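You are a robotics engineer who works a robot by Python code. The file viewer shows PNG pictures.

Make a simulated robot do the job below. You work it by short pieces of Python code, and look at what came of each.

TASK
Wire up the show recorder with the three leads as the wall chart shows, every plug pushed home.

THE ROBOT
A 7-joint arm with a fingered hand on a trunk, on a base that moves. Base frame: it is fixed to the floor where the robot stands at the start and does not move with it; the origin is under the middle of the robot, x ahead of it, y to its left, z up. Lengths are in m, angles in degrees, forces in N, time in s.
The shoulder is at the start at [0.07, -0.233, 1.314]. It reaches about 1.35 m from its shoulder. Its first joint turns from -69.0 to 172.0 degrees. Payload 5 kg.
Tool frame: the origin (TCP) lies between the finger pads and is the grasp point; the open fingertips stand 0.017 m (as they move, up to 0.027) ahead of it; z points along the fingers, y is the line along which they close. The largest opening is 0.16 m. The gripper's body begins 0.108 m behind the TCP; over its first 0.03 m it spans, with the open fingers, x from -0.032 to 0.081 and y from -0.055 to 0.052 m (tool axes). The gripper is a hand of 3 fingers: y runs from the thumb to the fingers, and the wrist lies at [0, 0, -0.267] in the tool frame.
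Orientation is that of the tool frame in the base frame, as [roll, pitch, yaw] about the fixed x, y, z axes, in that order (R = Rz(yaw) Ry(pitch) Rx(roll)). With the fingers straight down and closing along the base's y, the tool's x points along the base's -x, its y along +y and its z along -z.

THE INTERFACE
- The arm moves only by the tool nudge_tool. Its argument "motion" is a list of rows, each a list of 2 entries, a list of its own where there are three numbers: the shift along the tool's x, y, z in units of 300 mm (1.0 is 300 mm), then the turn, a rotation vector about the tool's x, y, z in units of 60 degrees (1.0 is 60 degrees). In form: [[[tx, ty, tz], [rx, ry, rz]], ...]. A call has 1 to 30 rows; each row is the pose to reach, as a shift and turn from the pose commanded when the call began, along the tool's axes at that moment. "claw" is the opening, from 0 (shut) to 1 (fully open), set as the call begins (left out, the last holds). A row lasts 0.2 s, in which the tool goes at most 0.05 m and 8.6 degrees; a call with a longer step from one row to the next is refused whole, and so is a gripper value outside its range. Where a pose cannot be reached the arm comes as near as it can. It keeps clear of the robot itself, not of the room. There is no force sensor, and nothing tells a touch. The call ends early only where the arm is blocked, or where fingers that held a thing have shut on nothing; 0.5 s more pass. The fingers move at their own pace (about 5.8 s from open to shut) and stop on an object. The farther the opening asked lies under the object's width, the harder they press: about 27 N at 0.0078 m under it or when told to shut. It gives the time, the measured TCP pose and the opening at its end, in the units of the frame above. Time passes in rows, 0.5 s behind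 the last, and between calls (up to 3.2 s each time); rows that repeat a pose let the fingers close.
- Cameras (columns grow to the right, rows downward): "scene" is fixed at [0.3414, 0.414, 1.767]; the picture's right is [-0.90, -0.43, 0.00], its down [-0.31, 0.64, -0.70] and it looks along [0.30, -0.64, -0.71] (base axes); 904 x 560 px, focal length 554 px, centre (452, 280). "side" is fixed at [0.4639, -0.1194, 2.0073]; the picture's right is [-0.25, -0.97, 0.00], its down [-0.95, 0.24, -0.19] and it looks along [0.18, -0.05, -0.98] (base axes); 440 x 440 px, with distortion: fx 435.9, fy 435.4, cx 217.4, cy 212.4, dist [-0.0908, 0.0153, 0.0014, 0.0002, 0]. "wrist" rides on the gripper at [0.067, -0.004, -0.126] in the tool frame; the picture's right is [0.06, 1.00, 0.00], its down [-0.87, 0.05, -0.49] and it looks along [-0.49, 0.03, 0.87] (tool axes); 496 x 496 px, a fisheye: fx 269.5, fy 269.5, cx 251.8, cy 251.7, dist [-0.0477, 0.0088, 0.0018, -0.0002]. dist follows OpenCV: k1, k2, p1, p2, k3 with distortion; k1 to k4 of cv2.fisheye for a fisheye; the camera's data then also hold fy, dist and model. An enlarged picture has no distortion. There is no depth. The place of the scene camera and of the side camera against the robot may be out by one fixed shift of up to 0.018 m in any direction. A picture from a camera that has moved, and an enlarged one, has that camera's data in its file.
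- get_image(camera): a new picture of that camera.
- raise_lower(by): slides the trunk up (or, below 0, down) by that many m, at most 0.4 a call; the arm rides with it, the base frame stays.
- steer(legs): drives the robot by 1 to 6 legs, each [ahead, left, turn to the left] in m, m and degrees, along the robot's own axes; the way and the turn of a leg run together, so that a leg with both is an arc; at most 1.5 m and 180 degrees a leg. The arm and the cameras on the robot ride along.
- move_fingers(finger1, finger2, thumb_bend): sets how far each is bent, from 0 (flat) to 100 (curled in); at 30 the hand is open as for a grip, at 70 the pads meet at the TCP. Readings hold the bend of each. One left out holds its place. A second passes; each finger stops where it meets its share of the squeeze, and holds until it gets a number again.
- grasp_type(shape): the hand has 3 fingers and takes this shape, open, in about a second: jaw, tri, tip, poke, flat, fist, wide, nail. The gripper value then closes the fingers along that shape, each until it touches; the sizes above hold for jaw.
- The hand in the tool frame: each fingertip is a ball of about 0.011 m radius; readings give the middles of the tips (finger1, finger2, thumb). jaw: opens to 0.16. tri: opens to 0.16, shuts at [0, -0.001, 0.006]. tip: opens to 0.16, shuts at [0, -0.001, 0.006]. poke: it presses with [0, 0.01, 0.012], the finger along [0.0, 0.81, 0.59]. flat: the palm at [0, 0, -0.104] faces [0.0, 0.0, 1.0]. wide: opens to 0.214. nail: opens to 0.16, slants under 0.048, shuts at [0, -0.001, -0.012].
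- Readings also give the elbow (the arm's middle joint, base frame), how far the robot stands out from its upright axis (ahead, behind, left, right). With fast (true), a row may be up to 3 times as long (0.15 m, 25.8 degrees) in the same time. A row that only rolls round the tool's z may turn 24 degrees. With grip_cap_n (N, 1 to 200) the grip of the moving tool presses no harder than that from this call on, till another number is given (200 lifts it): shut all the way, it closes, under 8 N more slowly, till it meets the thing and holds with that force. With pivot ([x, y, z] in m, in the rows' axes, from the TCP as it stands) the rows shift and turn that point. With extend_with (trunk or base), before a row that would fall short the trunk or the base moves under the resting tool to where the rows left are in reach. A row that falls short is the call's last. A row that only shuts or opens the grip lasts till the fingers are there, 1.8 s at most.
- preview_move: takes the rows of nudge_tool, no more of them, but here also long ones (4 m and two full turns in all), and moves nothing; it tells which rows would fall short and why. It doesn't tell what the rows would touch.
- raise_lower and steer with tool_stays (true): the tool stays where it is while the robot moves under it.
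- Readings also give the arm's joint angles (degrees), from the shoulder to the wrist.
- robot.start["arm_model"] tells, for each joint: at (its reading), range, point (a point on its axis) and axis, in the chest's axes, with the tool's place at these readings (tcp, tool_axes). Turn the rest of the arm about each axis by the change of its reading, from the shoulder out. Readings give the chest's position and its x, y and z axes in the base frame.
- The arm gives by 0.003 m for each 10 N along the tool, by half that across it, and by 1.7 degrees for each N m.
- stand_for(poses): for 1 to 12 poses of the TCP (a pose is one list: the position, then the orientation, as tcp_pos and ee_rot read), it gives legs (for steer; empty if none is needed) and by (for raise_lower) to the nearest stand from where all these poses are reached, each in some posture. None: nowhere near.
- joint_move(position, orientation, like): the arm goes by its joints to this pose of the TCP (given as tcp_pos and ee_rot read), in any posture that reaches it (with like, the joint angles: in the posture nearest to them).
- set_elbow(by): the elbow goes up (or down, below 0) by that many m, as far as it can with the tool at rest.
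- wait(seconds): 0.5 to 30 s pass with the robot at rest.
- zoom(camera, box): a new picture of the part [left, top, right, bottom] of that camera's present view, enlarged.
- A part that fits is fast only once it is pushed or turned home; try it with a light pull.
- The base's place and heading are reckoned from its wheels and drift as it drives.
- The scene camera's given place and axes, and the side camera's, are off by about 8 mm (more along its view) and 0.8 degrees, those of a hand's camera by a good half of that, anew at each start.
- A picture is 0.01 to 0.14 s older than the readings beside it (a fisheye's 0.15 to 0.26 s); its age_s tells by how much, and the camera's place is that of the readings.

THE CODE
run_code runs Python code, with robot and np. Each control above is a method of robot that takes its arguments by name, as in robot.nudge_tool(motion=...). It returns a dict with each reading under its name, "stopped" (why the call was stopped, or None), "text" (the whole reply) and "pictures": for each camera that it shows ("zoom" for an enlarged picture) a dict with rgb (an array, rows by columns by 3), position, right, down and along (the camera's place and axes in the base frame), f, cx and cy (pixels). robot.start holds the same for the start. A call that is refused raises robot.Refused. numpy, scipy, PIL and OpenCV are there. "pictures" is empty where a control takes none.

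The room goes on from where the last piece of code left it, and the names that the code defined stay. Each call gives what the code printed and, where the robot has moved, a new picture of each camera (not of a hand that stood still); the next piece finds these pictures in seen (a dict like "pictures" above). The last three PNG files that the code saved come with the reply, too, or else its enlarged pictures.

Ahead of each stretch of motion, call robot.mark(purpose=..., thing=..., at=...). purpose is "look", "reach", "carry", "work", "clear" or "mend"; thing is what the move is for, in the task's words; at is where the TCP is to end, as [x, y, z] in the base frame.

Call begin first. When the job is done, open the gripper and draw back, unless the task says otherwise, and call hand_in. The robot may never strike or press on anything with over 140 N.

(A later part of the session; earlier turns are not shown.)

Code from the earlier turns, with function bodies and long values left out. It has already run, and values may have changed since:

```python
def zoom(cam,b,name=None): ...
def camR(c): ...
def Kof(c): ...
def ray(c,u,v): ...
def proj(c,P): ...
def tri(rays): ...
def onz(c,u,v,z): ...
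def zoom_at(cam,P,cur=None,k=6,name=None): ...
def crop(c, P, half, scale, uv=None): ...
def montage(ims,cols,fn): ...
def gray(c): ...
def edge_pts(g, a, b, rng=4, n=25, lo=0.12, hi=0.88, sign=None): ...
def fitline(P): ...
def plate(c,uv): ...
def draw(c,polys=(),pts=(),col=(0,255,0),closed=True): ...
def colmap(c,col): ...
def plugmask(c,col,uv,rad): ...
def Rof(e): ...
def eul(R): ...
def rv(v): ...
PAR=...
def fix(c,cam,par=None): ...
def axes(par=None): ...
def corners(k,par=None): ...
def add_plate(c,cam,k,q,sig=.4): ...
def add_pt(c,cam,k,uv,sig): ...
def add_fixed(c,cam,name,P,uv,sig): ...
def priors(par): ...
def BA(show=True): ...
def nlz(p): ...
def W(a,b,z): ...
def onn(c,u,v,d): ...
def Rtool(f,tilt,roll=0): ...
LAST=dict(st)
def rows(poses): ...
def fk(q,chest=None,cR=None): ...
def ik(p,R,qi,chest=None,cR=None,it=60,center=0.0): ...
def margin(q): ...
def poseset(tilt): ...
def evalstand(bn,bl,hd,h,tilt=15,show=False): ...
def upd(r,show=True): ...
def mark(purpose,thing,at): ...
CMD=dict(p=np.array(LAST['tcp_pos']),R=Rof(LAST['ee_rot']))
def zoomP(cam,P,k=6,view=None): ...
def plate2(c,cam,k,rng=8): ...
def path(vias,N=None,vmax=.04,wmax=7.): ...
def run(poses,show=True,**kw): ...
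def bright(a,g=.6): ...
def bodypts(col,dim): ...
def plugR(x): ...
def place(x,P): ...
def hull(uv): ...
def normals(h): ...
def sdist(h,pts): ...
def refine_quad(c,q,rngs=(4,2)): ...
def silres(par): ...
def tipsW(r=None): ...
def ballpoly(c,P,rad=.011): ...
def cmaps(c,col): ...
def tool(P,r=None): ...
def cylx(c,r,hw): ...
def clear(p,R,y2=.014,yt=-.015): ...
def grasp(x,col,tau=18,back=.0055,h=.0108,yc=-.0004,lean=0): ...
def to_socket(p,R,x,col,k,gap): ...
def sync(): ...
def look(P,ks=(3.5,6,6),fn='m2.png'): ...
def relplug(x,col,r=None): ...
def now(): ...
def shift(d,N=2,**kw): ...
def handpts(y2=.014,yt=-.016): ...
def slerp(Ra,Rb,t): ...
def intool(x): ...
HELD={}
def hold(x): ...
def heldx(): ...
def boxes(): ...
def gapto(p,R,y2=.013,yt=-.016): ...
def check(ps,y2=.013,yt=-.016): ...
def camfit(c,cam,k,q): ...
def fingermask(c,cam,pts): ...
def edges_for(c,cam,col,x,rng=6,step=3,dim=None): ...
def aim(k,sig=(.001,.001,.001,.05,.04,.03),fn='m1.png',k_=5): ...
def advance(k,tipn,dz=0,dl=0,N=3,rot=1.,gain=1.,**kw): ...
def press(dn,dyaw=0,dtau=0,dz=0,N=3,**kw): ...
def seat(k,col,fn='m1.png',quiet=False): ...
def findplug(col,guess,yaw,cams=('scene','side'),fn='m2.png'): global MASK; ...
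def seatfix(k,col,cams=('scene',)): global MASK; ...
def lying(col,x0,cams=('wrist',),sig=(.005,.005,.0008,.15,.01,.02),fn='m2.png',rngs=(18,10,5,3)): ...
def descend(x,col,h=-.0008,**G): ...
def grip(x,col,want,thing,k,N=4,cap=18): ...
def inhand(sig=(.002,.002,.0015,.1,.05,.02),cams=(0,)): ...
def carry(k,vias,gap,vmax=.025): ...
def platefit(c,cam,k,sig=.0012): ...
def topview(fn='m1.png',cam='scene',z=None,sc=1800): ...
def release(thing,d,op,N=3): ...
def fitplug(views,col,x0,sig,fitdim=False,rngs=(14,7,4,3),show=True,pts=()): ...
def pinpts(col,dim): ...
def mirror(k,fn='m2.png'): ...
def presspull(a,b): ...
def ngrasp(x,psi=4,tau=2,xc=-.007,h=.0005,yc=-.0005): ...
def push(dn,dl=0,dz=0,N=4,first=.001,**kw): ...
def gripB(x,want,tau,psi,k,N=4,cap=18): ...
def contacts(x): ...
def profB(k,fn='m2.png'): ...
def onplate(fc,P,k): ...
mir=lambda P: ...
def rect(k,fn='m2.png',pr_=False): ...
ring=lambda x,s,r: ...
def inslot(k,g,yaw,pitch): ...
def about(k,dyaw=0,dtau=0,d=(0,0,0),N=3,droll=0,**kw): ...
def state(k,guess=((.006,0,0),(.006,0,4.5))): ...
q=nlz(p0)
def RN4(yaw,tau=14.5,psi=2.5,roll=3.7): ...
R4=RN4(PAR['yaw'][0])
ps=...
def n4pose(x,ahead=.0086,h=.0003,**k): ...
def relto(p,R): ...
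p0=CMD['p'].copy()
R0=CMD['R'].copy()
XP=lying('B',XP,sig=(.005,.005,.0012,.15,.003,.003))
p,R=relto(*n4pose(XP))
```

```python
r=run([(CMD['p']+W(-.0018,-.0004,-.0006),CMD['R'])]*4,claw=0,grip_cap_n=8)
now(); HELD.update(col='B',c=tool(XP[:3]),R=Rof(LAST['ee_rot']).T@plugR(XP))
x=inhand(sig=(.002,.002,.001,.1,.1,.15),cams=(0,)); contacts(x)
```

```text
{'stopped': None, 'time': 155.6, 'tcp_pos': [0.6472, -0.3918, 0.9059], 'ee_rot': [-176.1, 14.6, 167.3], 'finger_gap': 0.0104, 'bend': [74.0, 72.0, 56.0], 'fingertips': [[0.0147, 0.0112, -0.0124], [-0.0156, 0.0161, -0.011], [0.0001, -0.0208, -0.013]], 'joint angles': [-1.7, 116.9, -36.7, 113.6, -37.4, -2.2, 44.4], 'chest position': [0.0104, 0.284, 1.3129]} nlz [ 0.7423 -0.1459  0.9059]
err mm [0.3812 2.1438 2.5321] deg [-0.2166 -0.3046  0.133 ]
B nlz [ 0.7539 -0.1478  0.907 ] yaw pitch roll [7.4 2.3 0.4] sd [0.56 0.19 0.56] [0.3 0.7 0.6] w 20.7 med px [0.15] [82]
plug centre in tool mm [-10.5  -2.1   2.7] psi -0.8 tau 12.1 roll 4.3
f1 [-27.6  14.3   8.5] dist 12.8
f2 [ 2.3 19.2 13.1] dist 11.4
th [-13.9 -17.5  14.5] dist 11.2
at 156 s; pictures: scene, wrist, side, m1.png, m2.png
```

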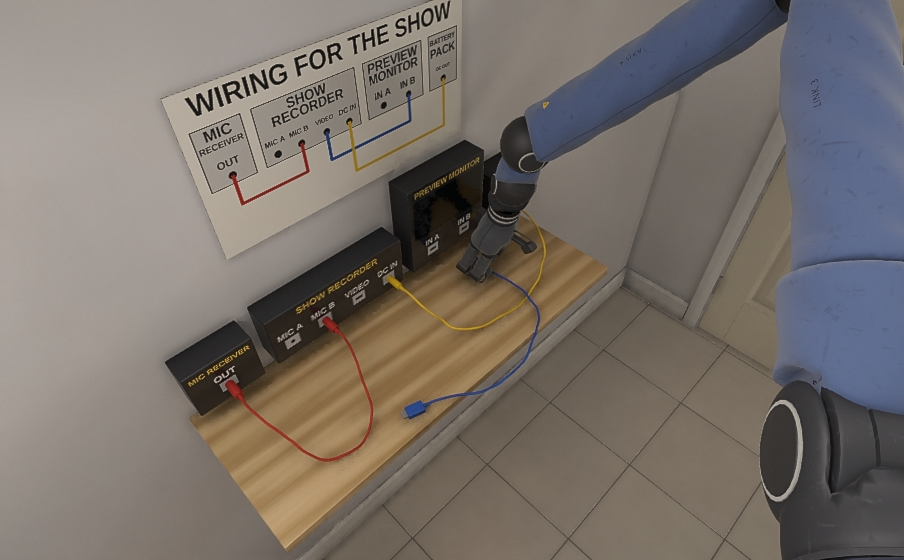

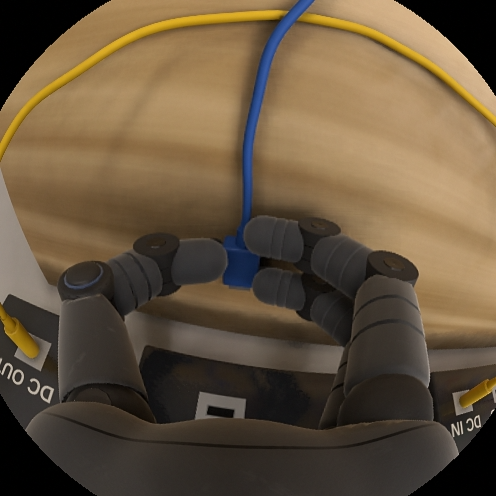

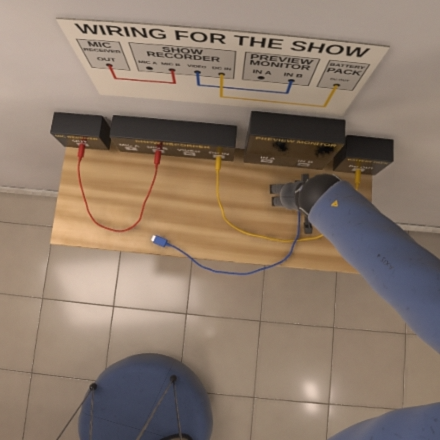

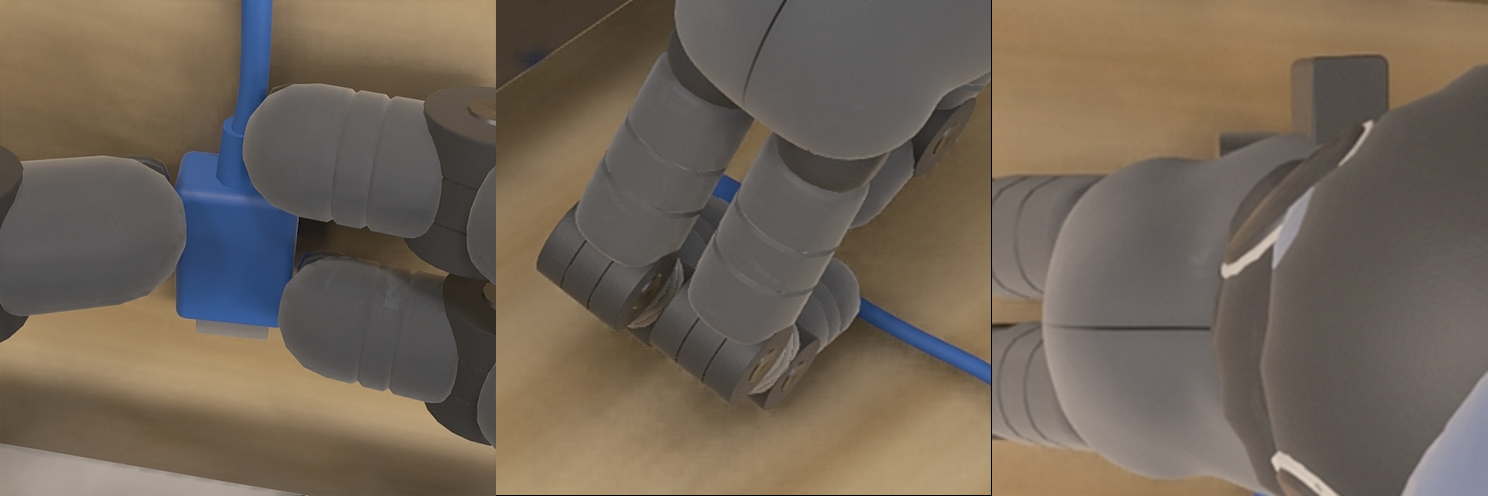

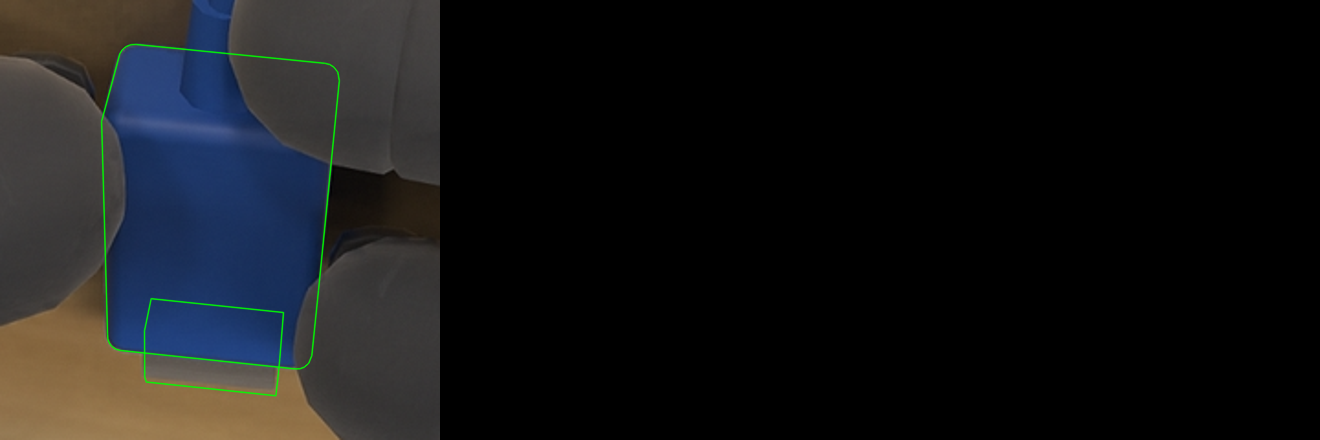

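```python
mark('carry','blue lead plug',PAR['INB']-.045*axes()[0])
p0=CMD['p'].copy(); r=run([(p0+W(.0005,0,z),CMD['R']) for z in(.0003,.003,.008,.014,.021)],claw=0,grip_cap_n=12)
x=inhand(sig=(.002,.002,.0015,.1,.15,.2),cams=(0,)); contacts(x)
```

```text
{'stopped': None, 'time': 157.8, 'tcp_pos': [0.6479, -0.3942, 0.9271], 'ee_rot': [-176.1, 14.6, 167.3], 'finger_gap': 0.0065, 'bend': [74.0, 72.0, 57.0], 'fingertips': [[0.015, 0.0101, -0.0107], [-0.0156, 0.0161, -0.011], [-0.0001, -0.0192, -0.0132]], 'joint angles': [-0.4, 118.6, -36.9, 114.1, -37.9, -0.7, 44.8], 'chest position': [0.0104, 0.2841, 1.3129]} nlz [ 0.7438 -0.148   0.9271]
err mm [1.3622 0.1297 2.7321] deg [-0.2166 -0.3046  0.133 ]
B nlz [ 0.7537 -0.1462  0.9276] yaw pitch roll [6.9 0.1 1.1] sd [0.66 0.21 0.67] [0.3 0.7 0.7] w 20.53 med px [0.15] [72]
plug centre in tool mm [-9.7 -0.6  3.4] psi -0.4 tau 14.3 roll 4.8
f1 [-27.4  11.5   6.6] dist 11.8
f2 [ 2.2 17.9 14. ] dist 11.1
th [-13.6 -17.3  15.3] dist 11.6
at 158 s; pictures: scene, wrist, side, m1.png, m2.png
```

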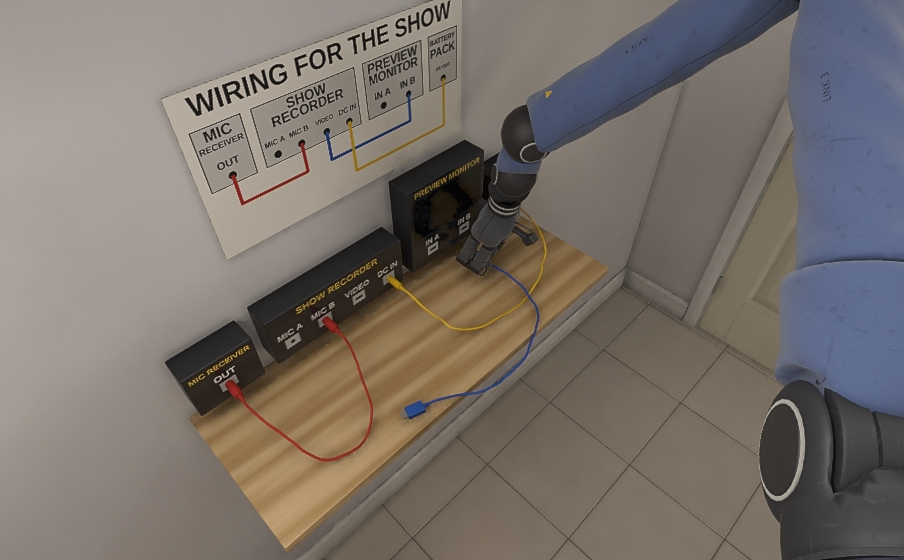

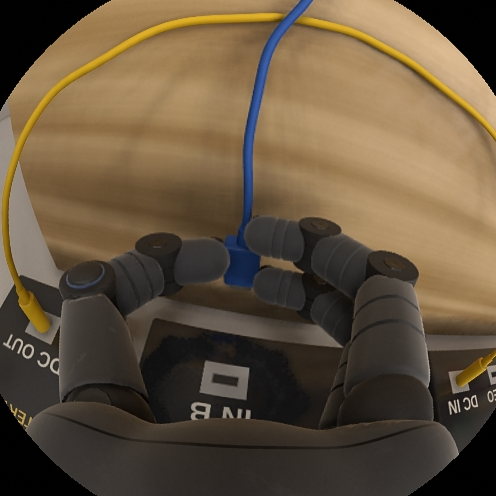

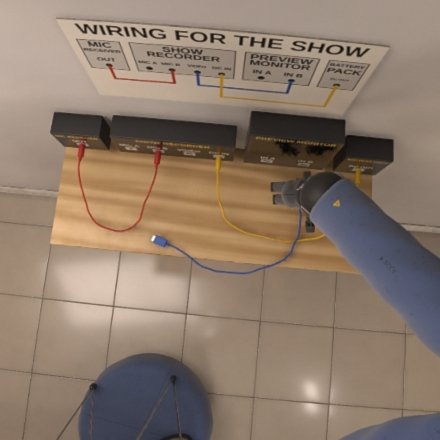

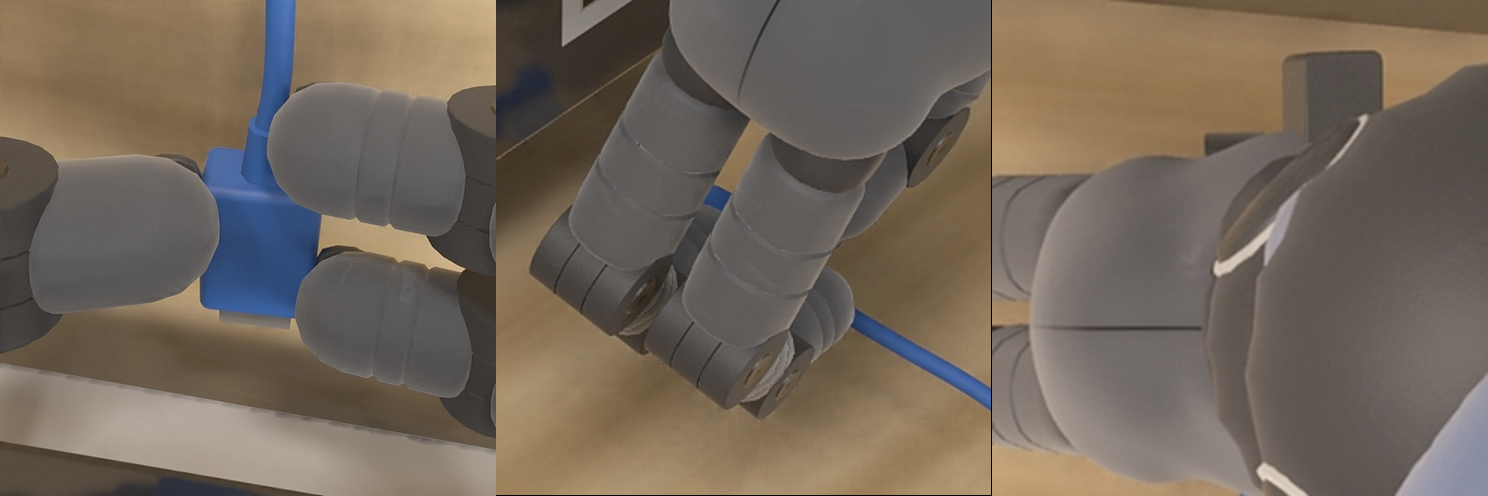

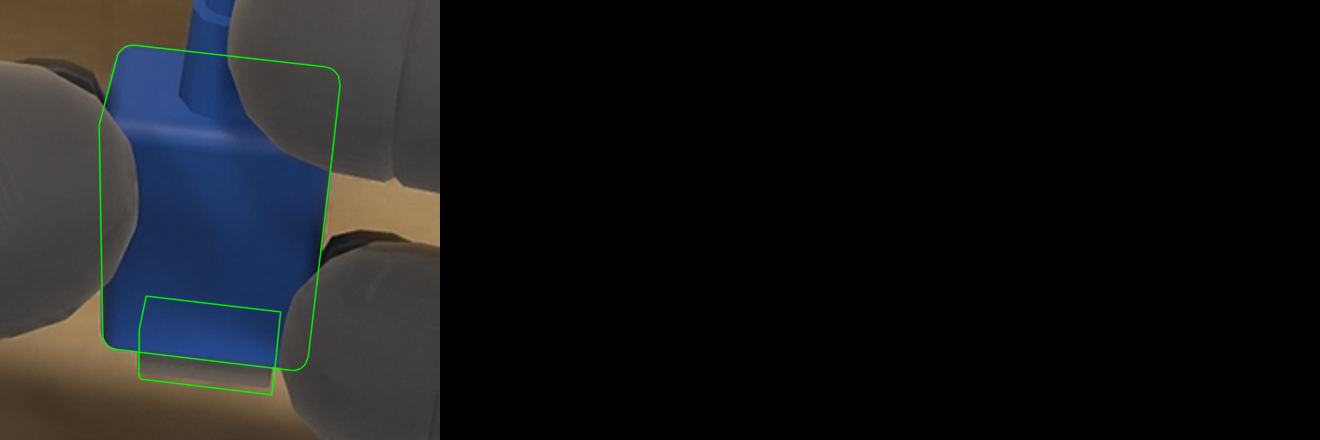

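```python
ps=carry('INB',[(.749,-.1455,.975,.9)],.0155,vmax=.016); mark('carry','blue lead plug',ps[-1][0]); r=run(ps)
xw=aim('INB',sig=(.001,.001,.001,.05,.04,.08),k_=4.5); fc=rect('INB')
```

```text
gap when home (2.4, 'f2d')
5 rows; min gap (17.9, 'f2d', 4) every row is in reach
{'stopped': None, 'time': 159.0, 'tcp_pos': [0.6612, -0.3981, 0.9841], 'ee_rot': [-175.4, 14.3, 160.5], 'finger_gap': 0.0065, 'bend': [74.0, 72.0, 57.0], 'fingertips': [[0.015, 0.0101, -0.0107], [-0.0156, 0.0161, -0.011], [-0.0001, -0.0192, -0.0132]], 'joint angles': [-0.4, 122.0, -32.3, 113.5, -43.3, 3.1, 53.0], 'chest position': [0.0107, 0.284, 1.3132]} nlz [ 0.7577 -0.1471  0.9841]
err mm [-0.2298 -2.5736 -1.9991] deg [ 0.377  -0.1146 -0.1384]
B nlz [ 0.7672 -0.1479  0.9846] yaw pitch roll [-0.5 -0.5 -0.3] sd [0.41 0.19 0.44] [0.2 0.4 0.4] w 20.56 med px [0.1] [90]
plug centre in tool mm [-9.8 -0.7  3.5] psi -0.0 tau 14.7 roll 4.0
plate INB cam offset mm [-2.58 -0.99 -0.58] med px 0.03 [40, 37, 0, 15]
tip - socket (n,l,z) mm [-9.78 -3.86 -1.48] face [-19.08  -3.79  -1.4 ]
at 159 s; pictures: scene, wrist, side, m1.png, m2.png
```

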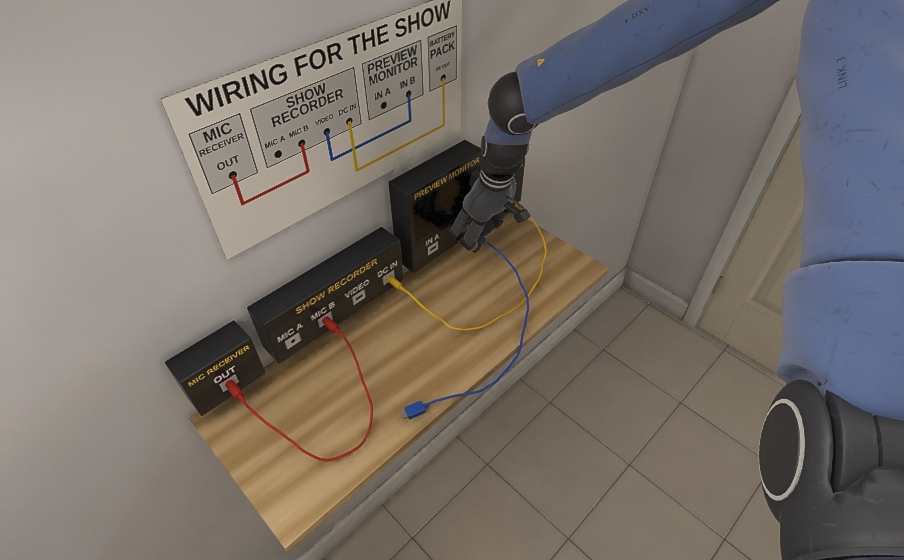

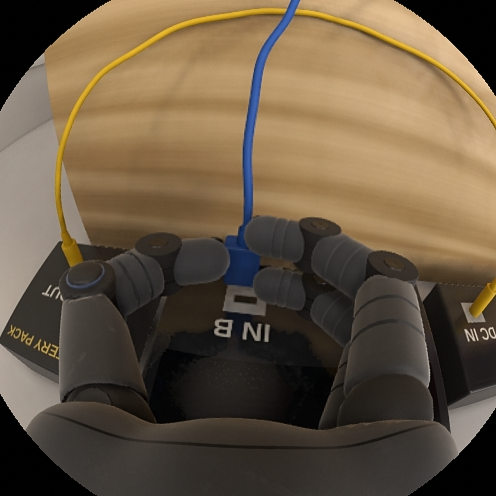

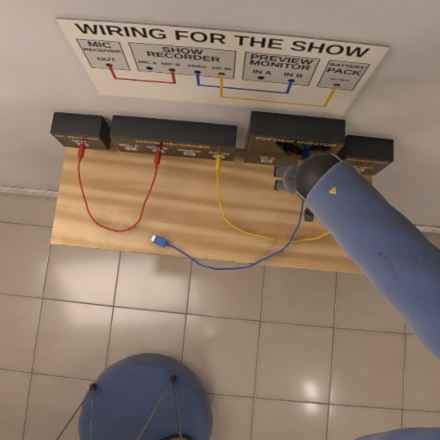

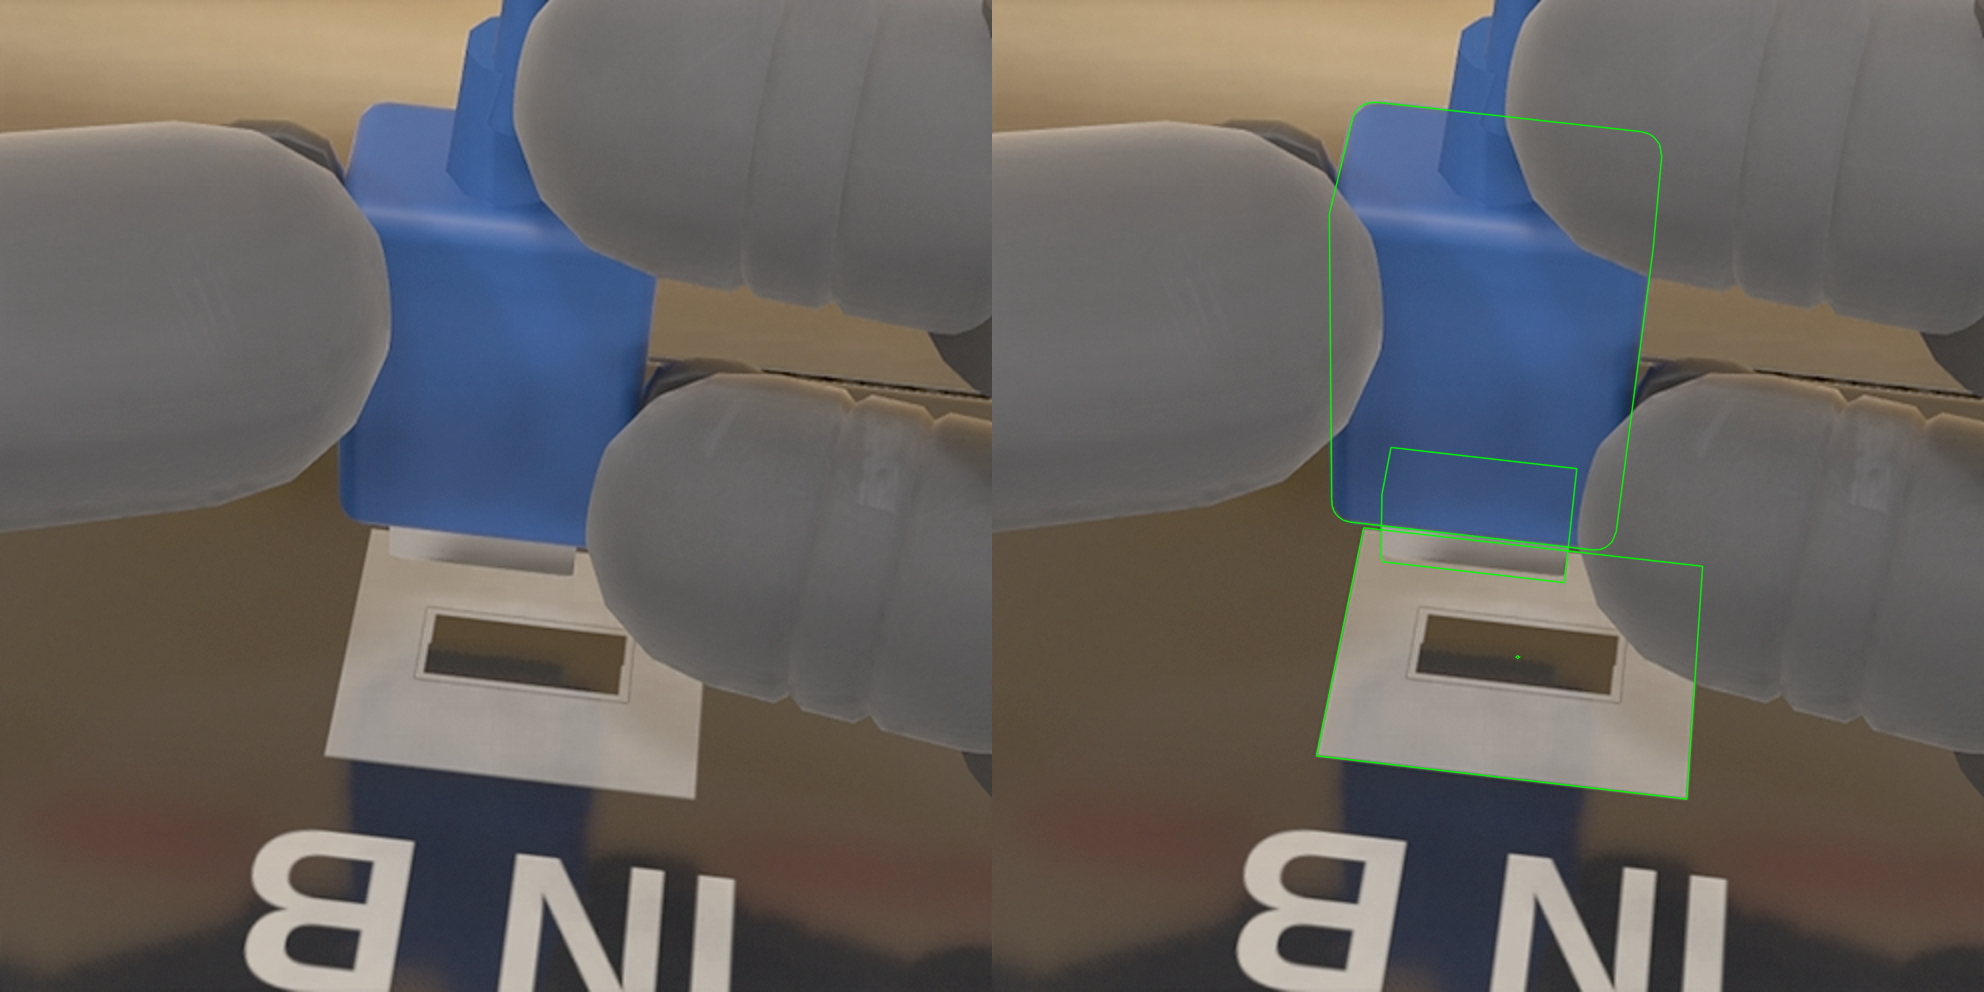

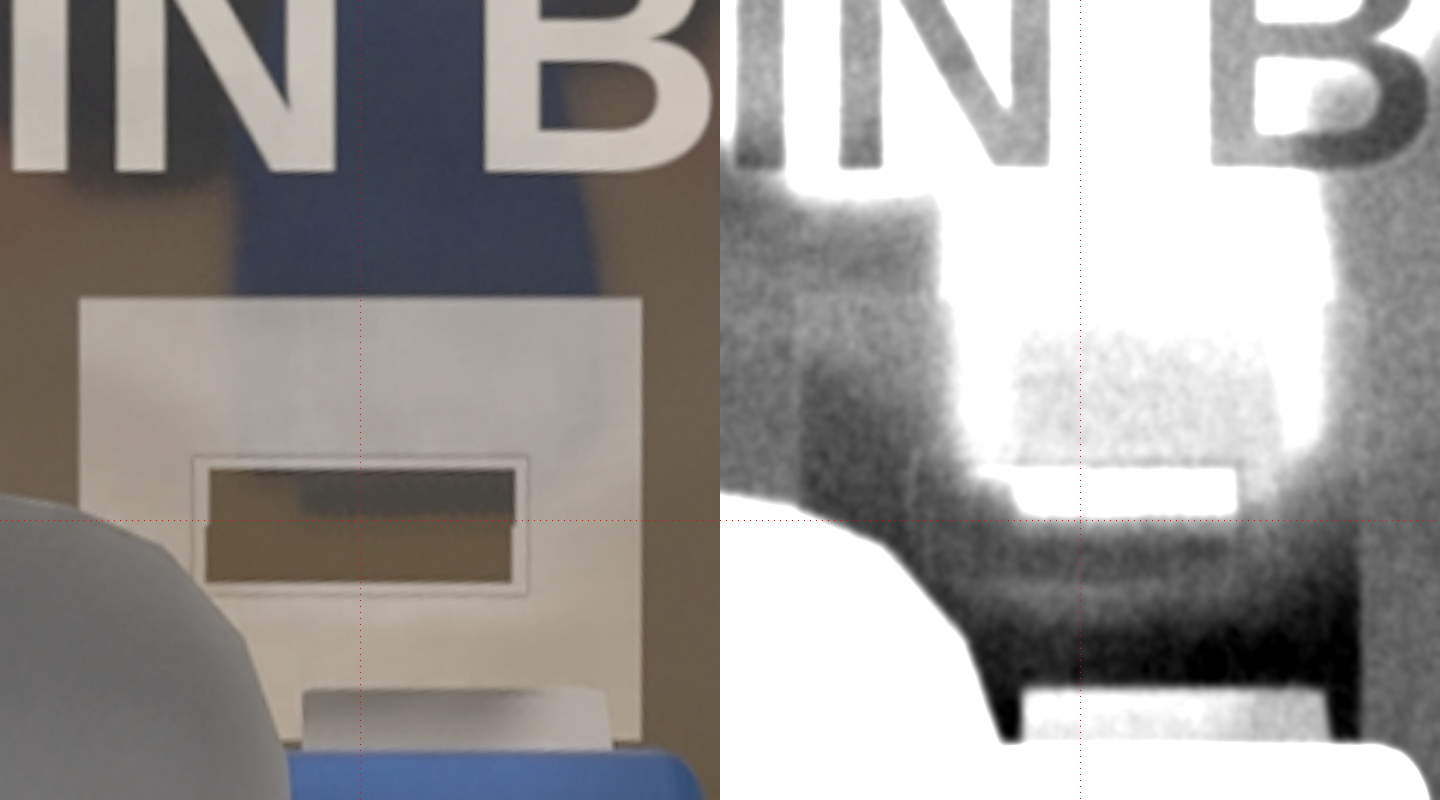

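```python
mark('work','blue lead plug into IN B',CMD['p']+W(.016,.0036,.0035))
p0=CMD['p'].copy(); r=run([(p0+W(*d),CMD['R']) for d in((.0013,.002,.002),(.0028,.0036,.0036),(.0042,.0036,.0036))])
xw=aim('INB',sig=(.001,.001,.001,.05,.04,.08),k_=4.5,fn='m0.png'); fc=rect('INB')
```

```text
{'stopped': None, 'time': 160.0, 'tcp_pos': [0.6673, -0.3948, 0.9871], 'ee_rot': [-175.3, 14.4, 160.7], 'finger_gap': 0.0065, 'bend': [74.0, 72.0, 57.0], 'fingertips': [[0.015, 0.0101, -0.0107], [-0.0156, 0.0161, -0.011], [-0.0001, -0.0192, -0.0132]], 'joint angles': [-1.0, 121.9, -31.1, 113.3, -43.9, 3.3, 53.3], 'chest position': [0.0106, 0.284, 1.3132]} nlz [ 0.7623 -0.1419  0.9871]
err mm [ 0.1675 -0.9809 -2.5991] deg [ 0.2527 -0.1763  0.0372]
B nlz [ 0.7722 -0.1418  0.9882] yaw pitch roll [-0.4 -0.6 -0.3] sd [0.41 0.19 0.44] [0.2 0.4 0.4] w 20.59 med px [0.12] [90]
plug centre in tool mm [-9.8 -0.6  3.5] psi -0.1 tau 14.8 roll 4.0
plate INB cam offset mm [-0.08 -2.02  0.16] med px 0.04 [40, 24, 0, 0]
tip - socket (n,l,z) mm [-2.23  1.2   2.84] face [-11.53   1.27   2.93]
at 160 s; pictures: scene, wrist, side, m0.png, m2.png
```

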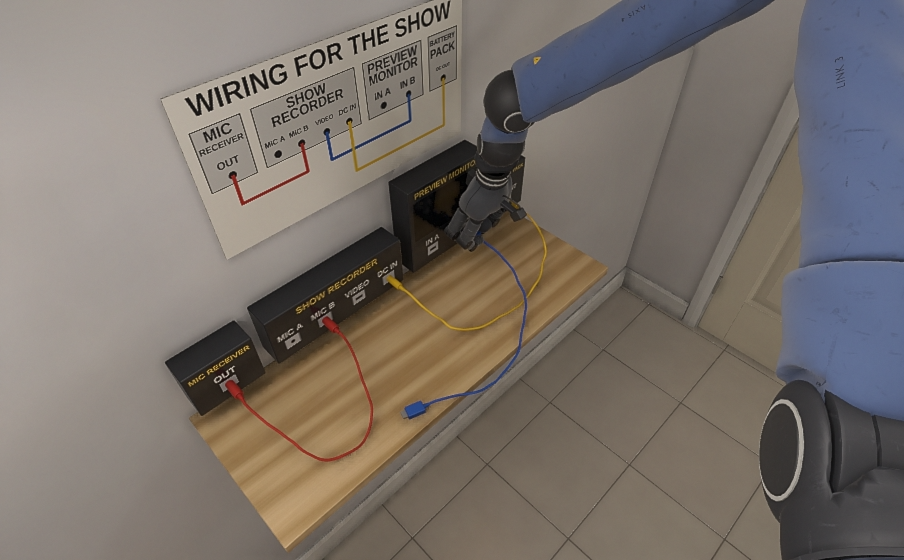

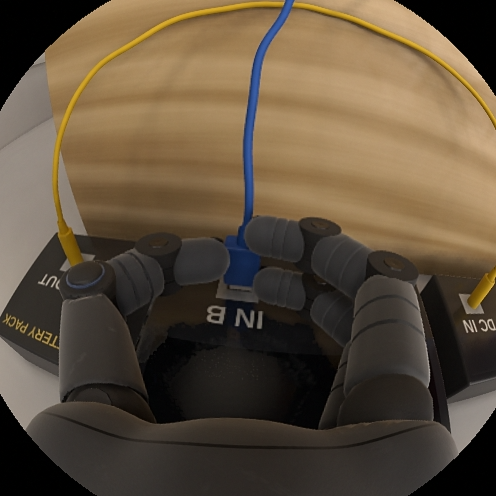

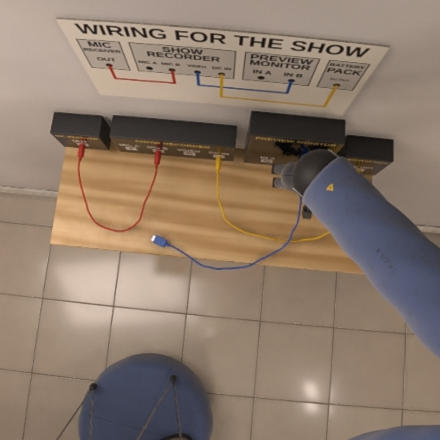

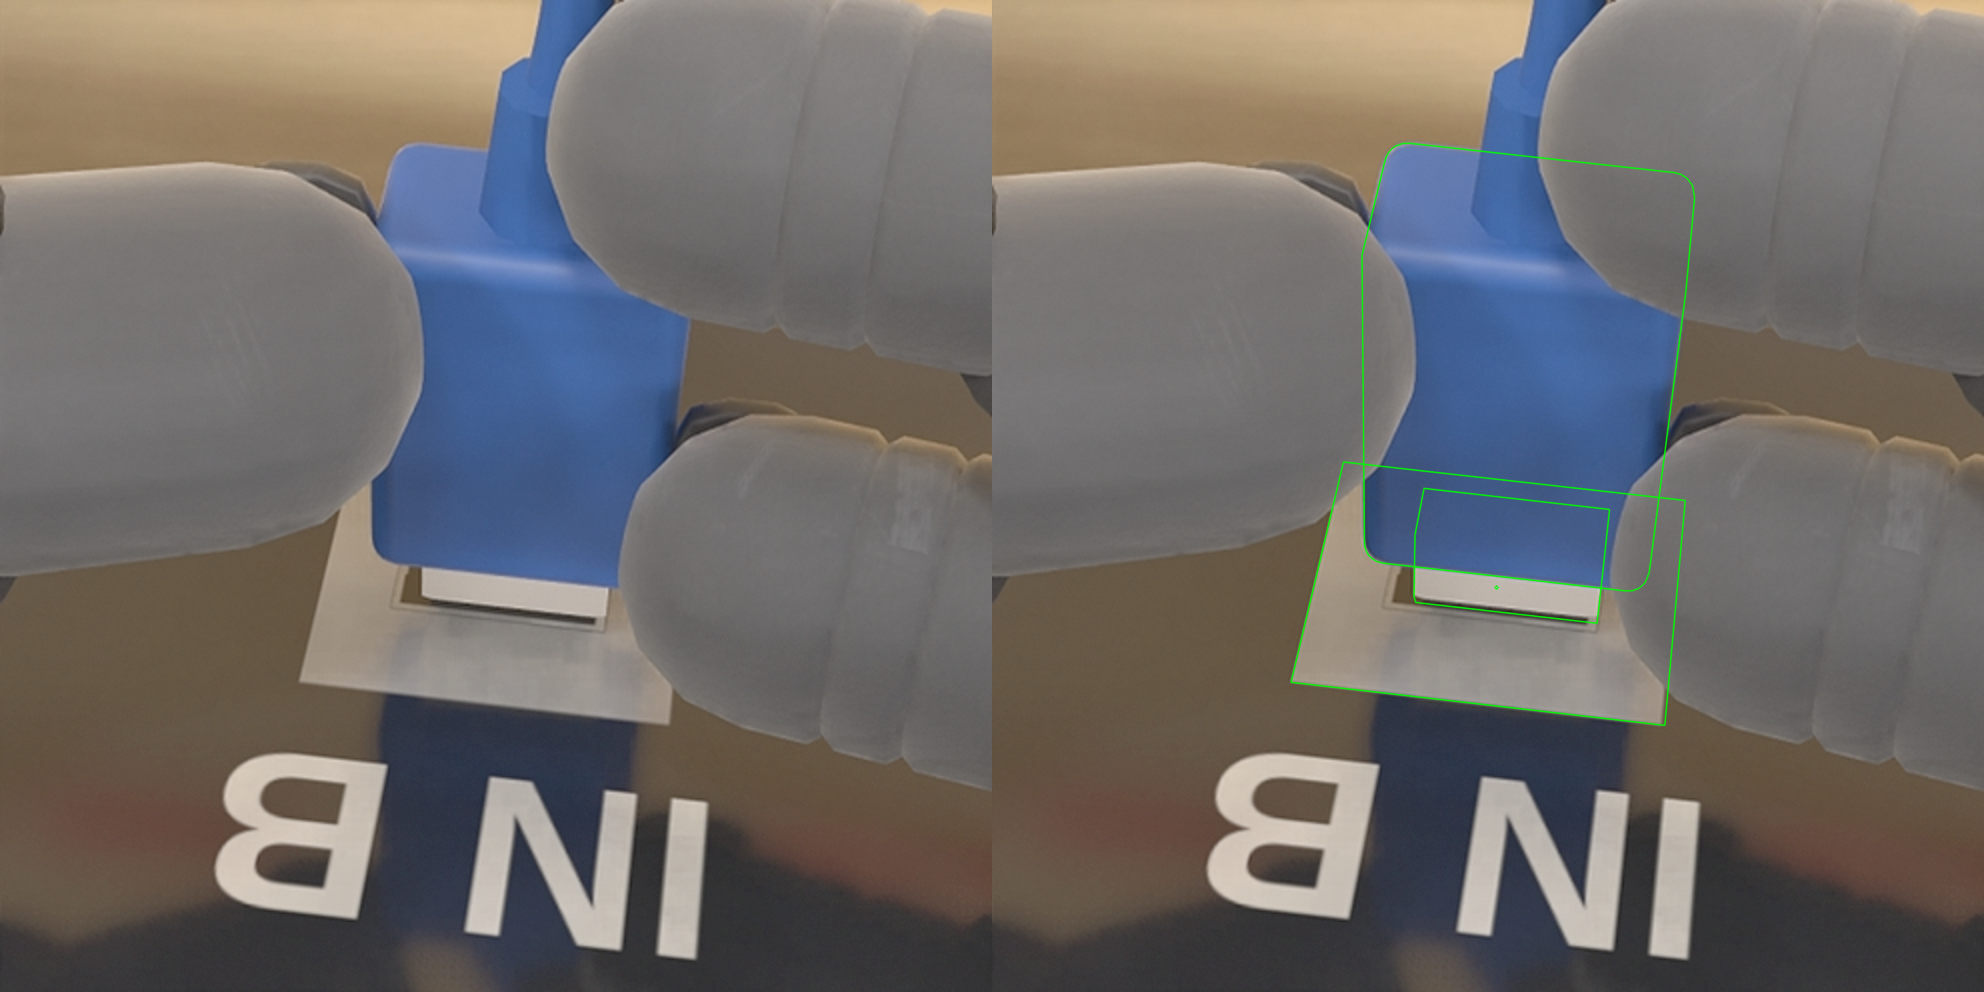

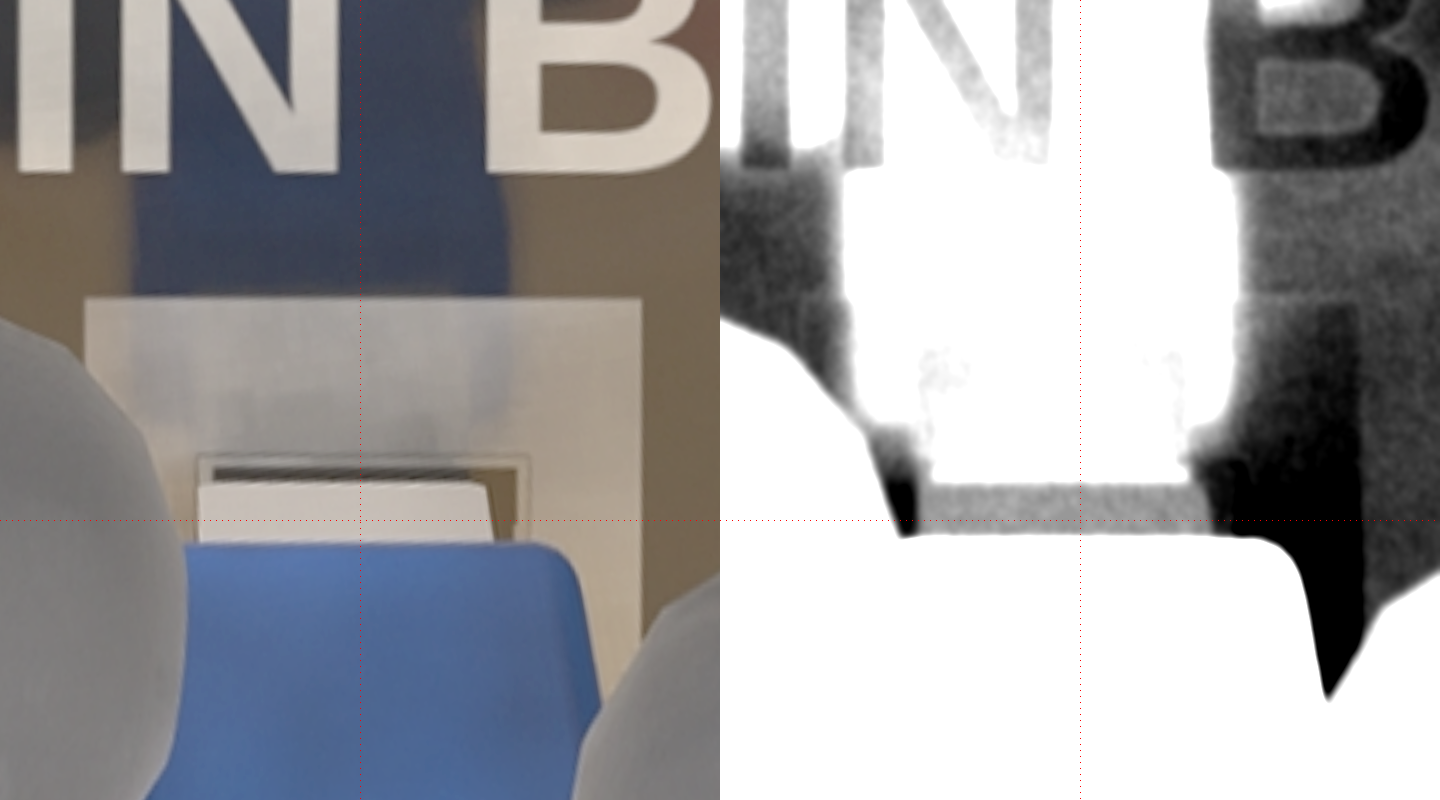

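```python
p0=CMD['p'].copy(); r=run([(p0+W(*d),CMD['R']) for d in((.0002,-.001,-.0015),(.0008,-.001,-.0015))])
xw=aim('INB',sig=(.001,.001,.001,.05,.04,.08),k_=4.5,fn='m0.png'); fc=rect('INB')
zs,ls,im,fc=profB('INB'); pr=im[:,(ls<.003)&(ls>-.003)].mean(1); print([(float(round(z*1000,1)),int(v[0]),float(round(v[2]-v[0],1))) for z,v in list(zip(zs,pr))[260:600:8]])
```

```text
{'stopped': None, 'time': 160.8, 'tcp_pos': [0.6678, -0.3967, 0.9872], 'ee_rot': [-175.3, 14.2, 160.5], 'finger_gap': 0.0065, 'bend': [74.0, 72.0, 57.0], 'fingertips': [[0.015, 0.0101, -0.0107], [-0.0156, 0.0161, -0.011], [-0.0001, -0.0192, -0.0132]], 'joint angles': [-1.0, 121.8, -31.2, 113.1, -43.8, 3.3, 53.1], 'chest position': [0.0106, 0.284, 1.3132]} nlz [ 0.7634 -0.1435  0.9872]
err mm [ 0.4891 -1.594  -0.9991] deg [ 0.3189  0.0119 -0.1634]
B nlz [ 0.772  -0.1446  0.9864] yaw pitch roll [-0.5 -0.7 -0.4] sd [0.41 0.19 0.44] [0.2 0.4 0.4] w 20.59 med px [0.1] [91]
plug centre in tool mm [-9.8 -0.6  3.6] psi -0.1 tau 14.8 roll 4.0
plate INB cam offset mm [-0.28 -0.64  0.72] med px 0.03 [40, 31, 0, 1]
tip - socket (n,l,z) mm [-2.67 -0.21  1.55] face [-11.97  -0.13   1.66]
[(13.0, 22, 19.5), (12.6, 22, 19.0), (12.2, 22, 18.3), (11.8, 22, 16.8), (11.4, 22, 12.6), (11.0, 104, 0.1), (10.6, 126, -5.1), (10.2, 125, -5.5), (9.8, 125, -5.8), (9.4, 125, -6.4), (9.0, 126, -7.8), (8.6, 125, -9.0), (8.2, 124, -9.4), (7.8, 121, -8.9), (7.4, 120, -8.6), (7.0, 119, -8.9), (6.6, 119, -9.3), (6.2, 119, -10.4), (5.8, 120, -10.5), (5.4, 118, -10.2), (5.0, 116, -10.3), (4.6, 115, -9.8), (4.2, 111, -9.6), (3.8, 108, -9.4), (3.4, 100, -9.3), (3.0, 128, -9.3), (2.6, 94, -9.7), (2.2, 44, -10.1), (1.8, 46, -10.5), (1.4, 45, -10.0), (1.0, 43, -9.0), (0.6, 38, -8.3), (0.2, 93, -13.3), (-0.2, 125, -17.8), (-0.6, 137, -19.2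), (-1.0, 144, -19.5), (-1.4, 152, -19.6), (-1.8, 155, -19.8), (-2.2, 158, -19.4), (-2.6, 151, -0.1), (-3.0, 60, 53.8), (-3.4, 44, 81.0), (-3.8, 42, 83.5)]
at 161 s; pictures: scene, wrist, side, m0.png, m2.png
```

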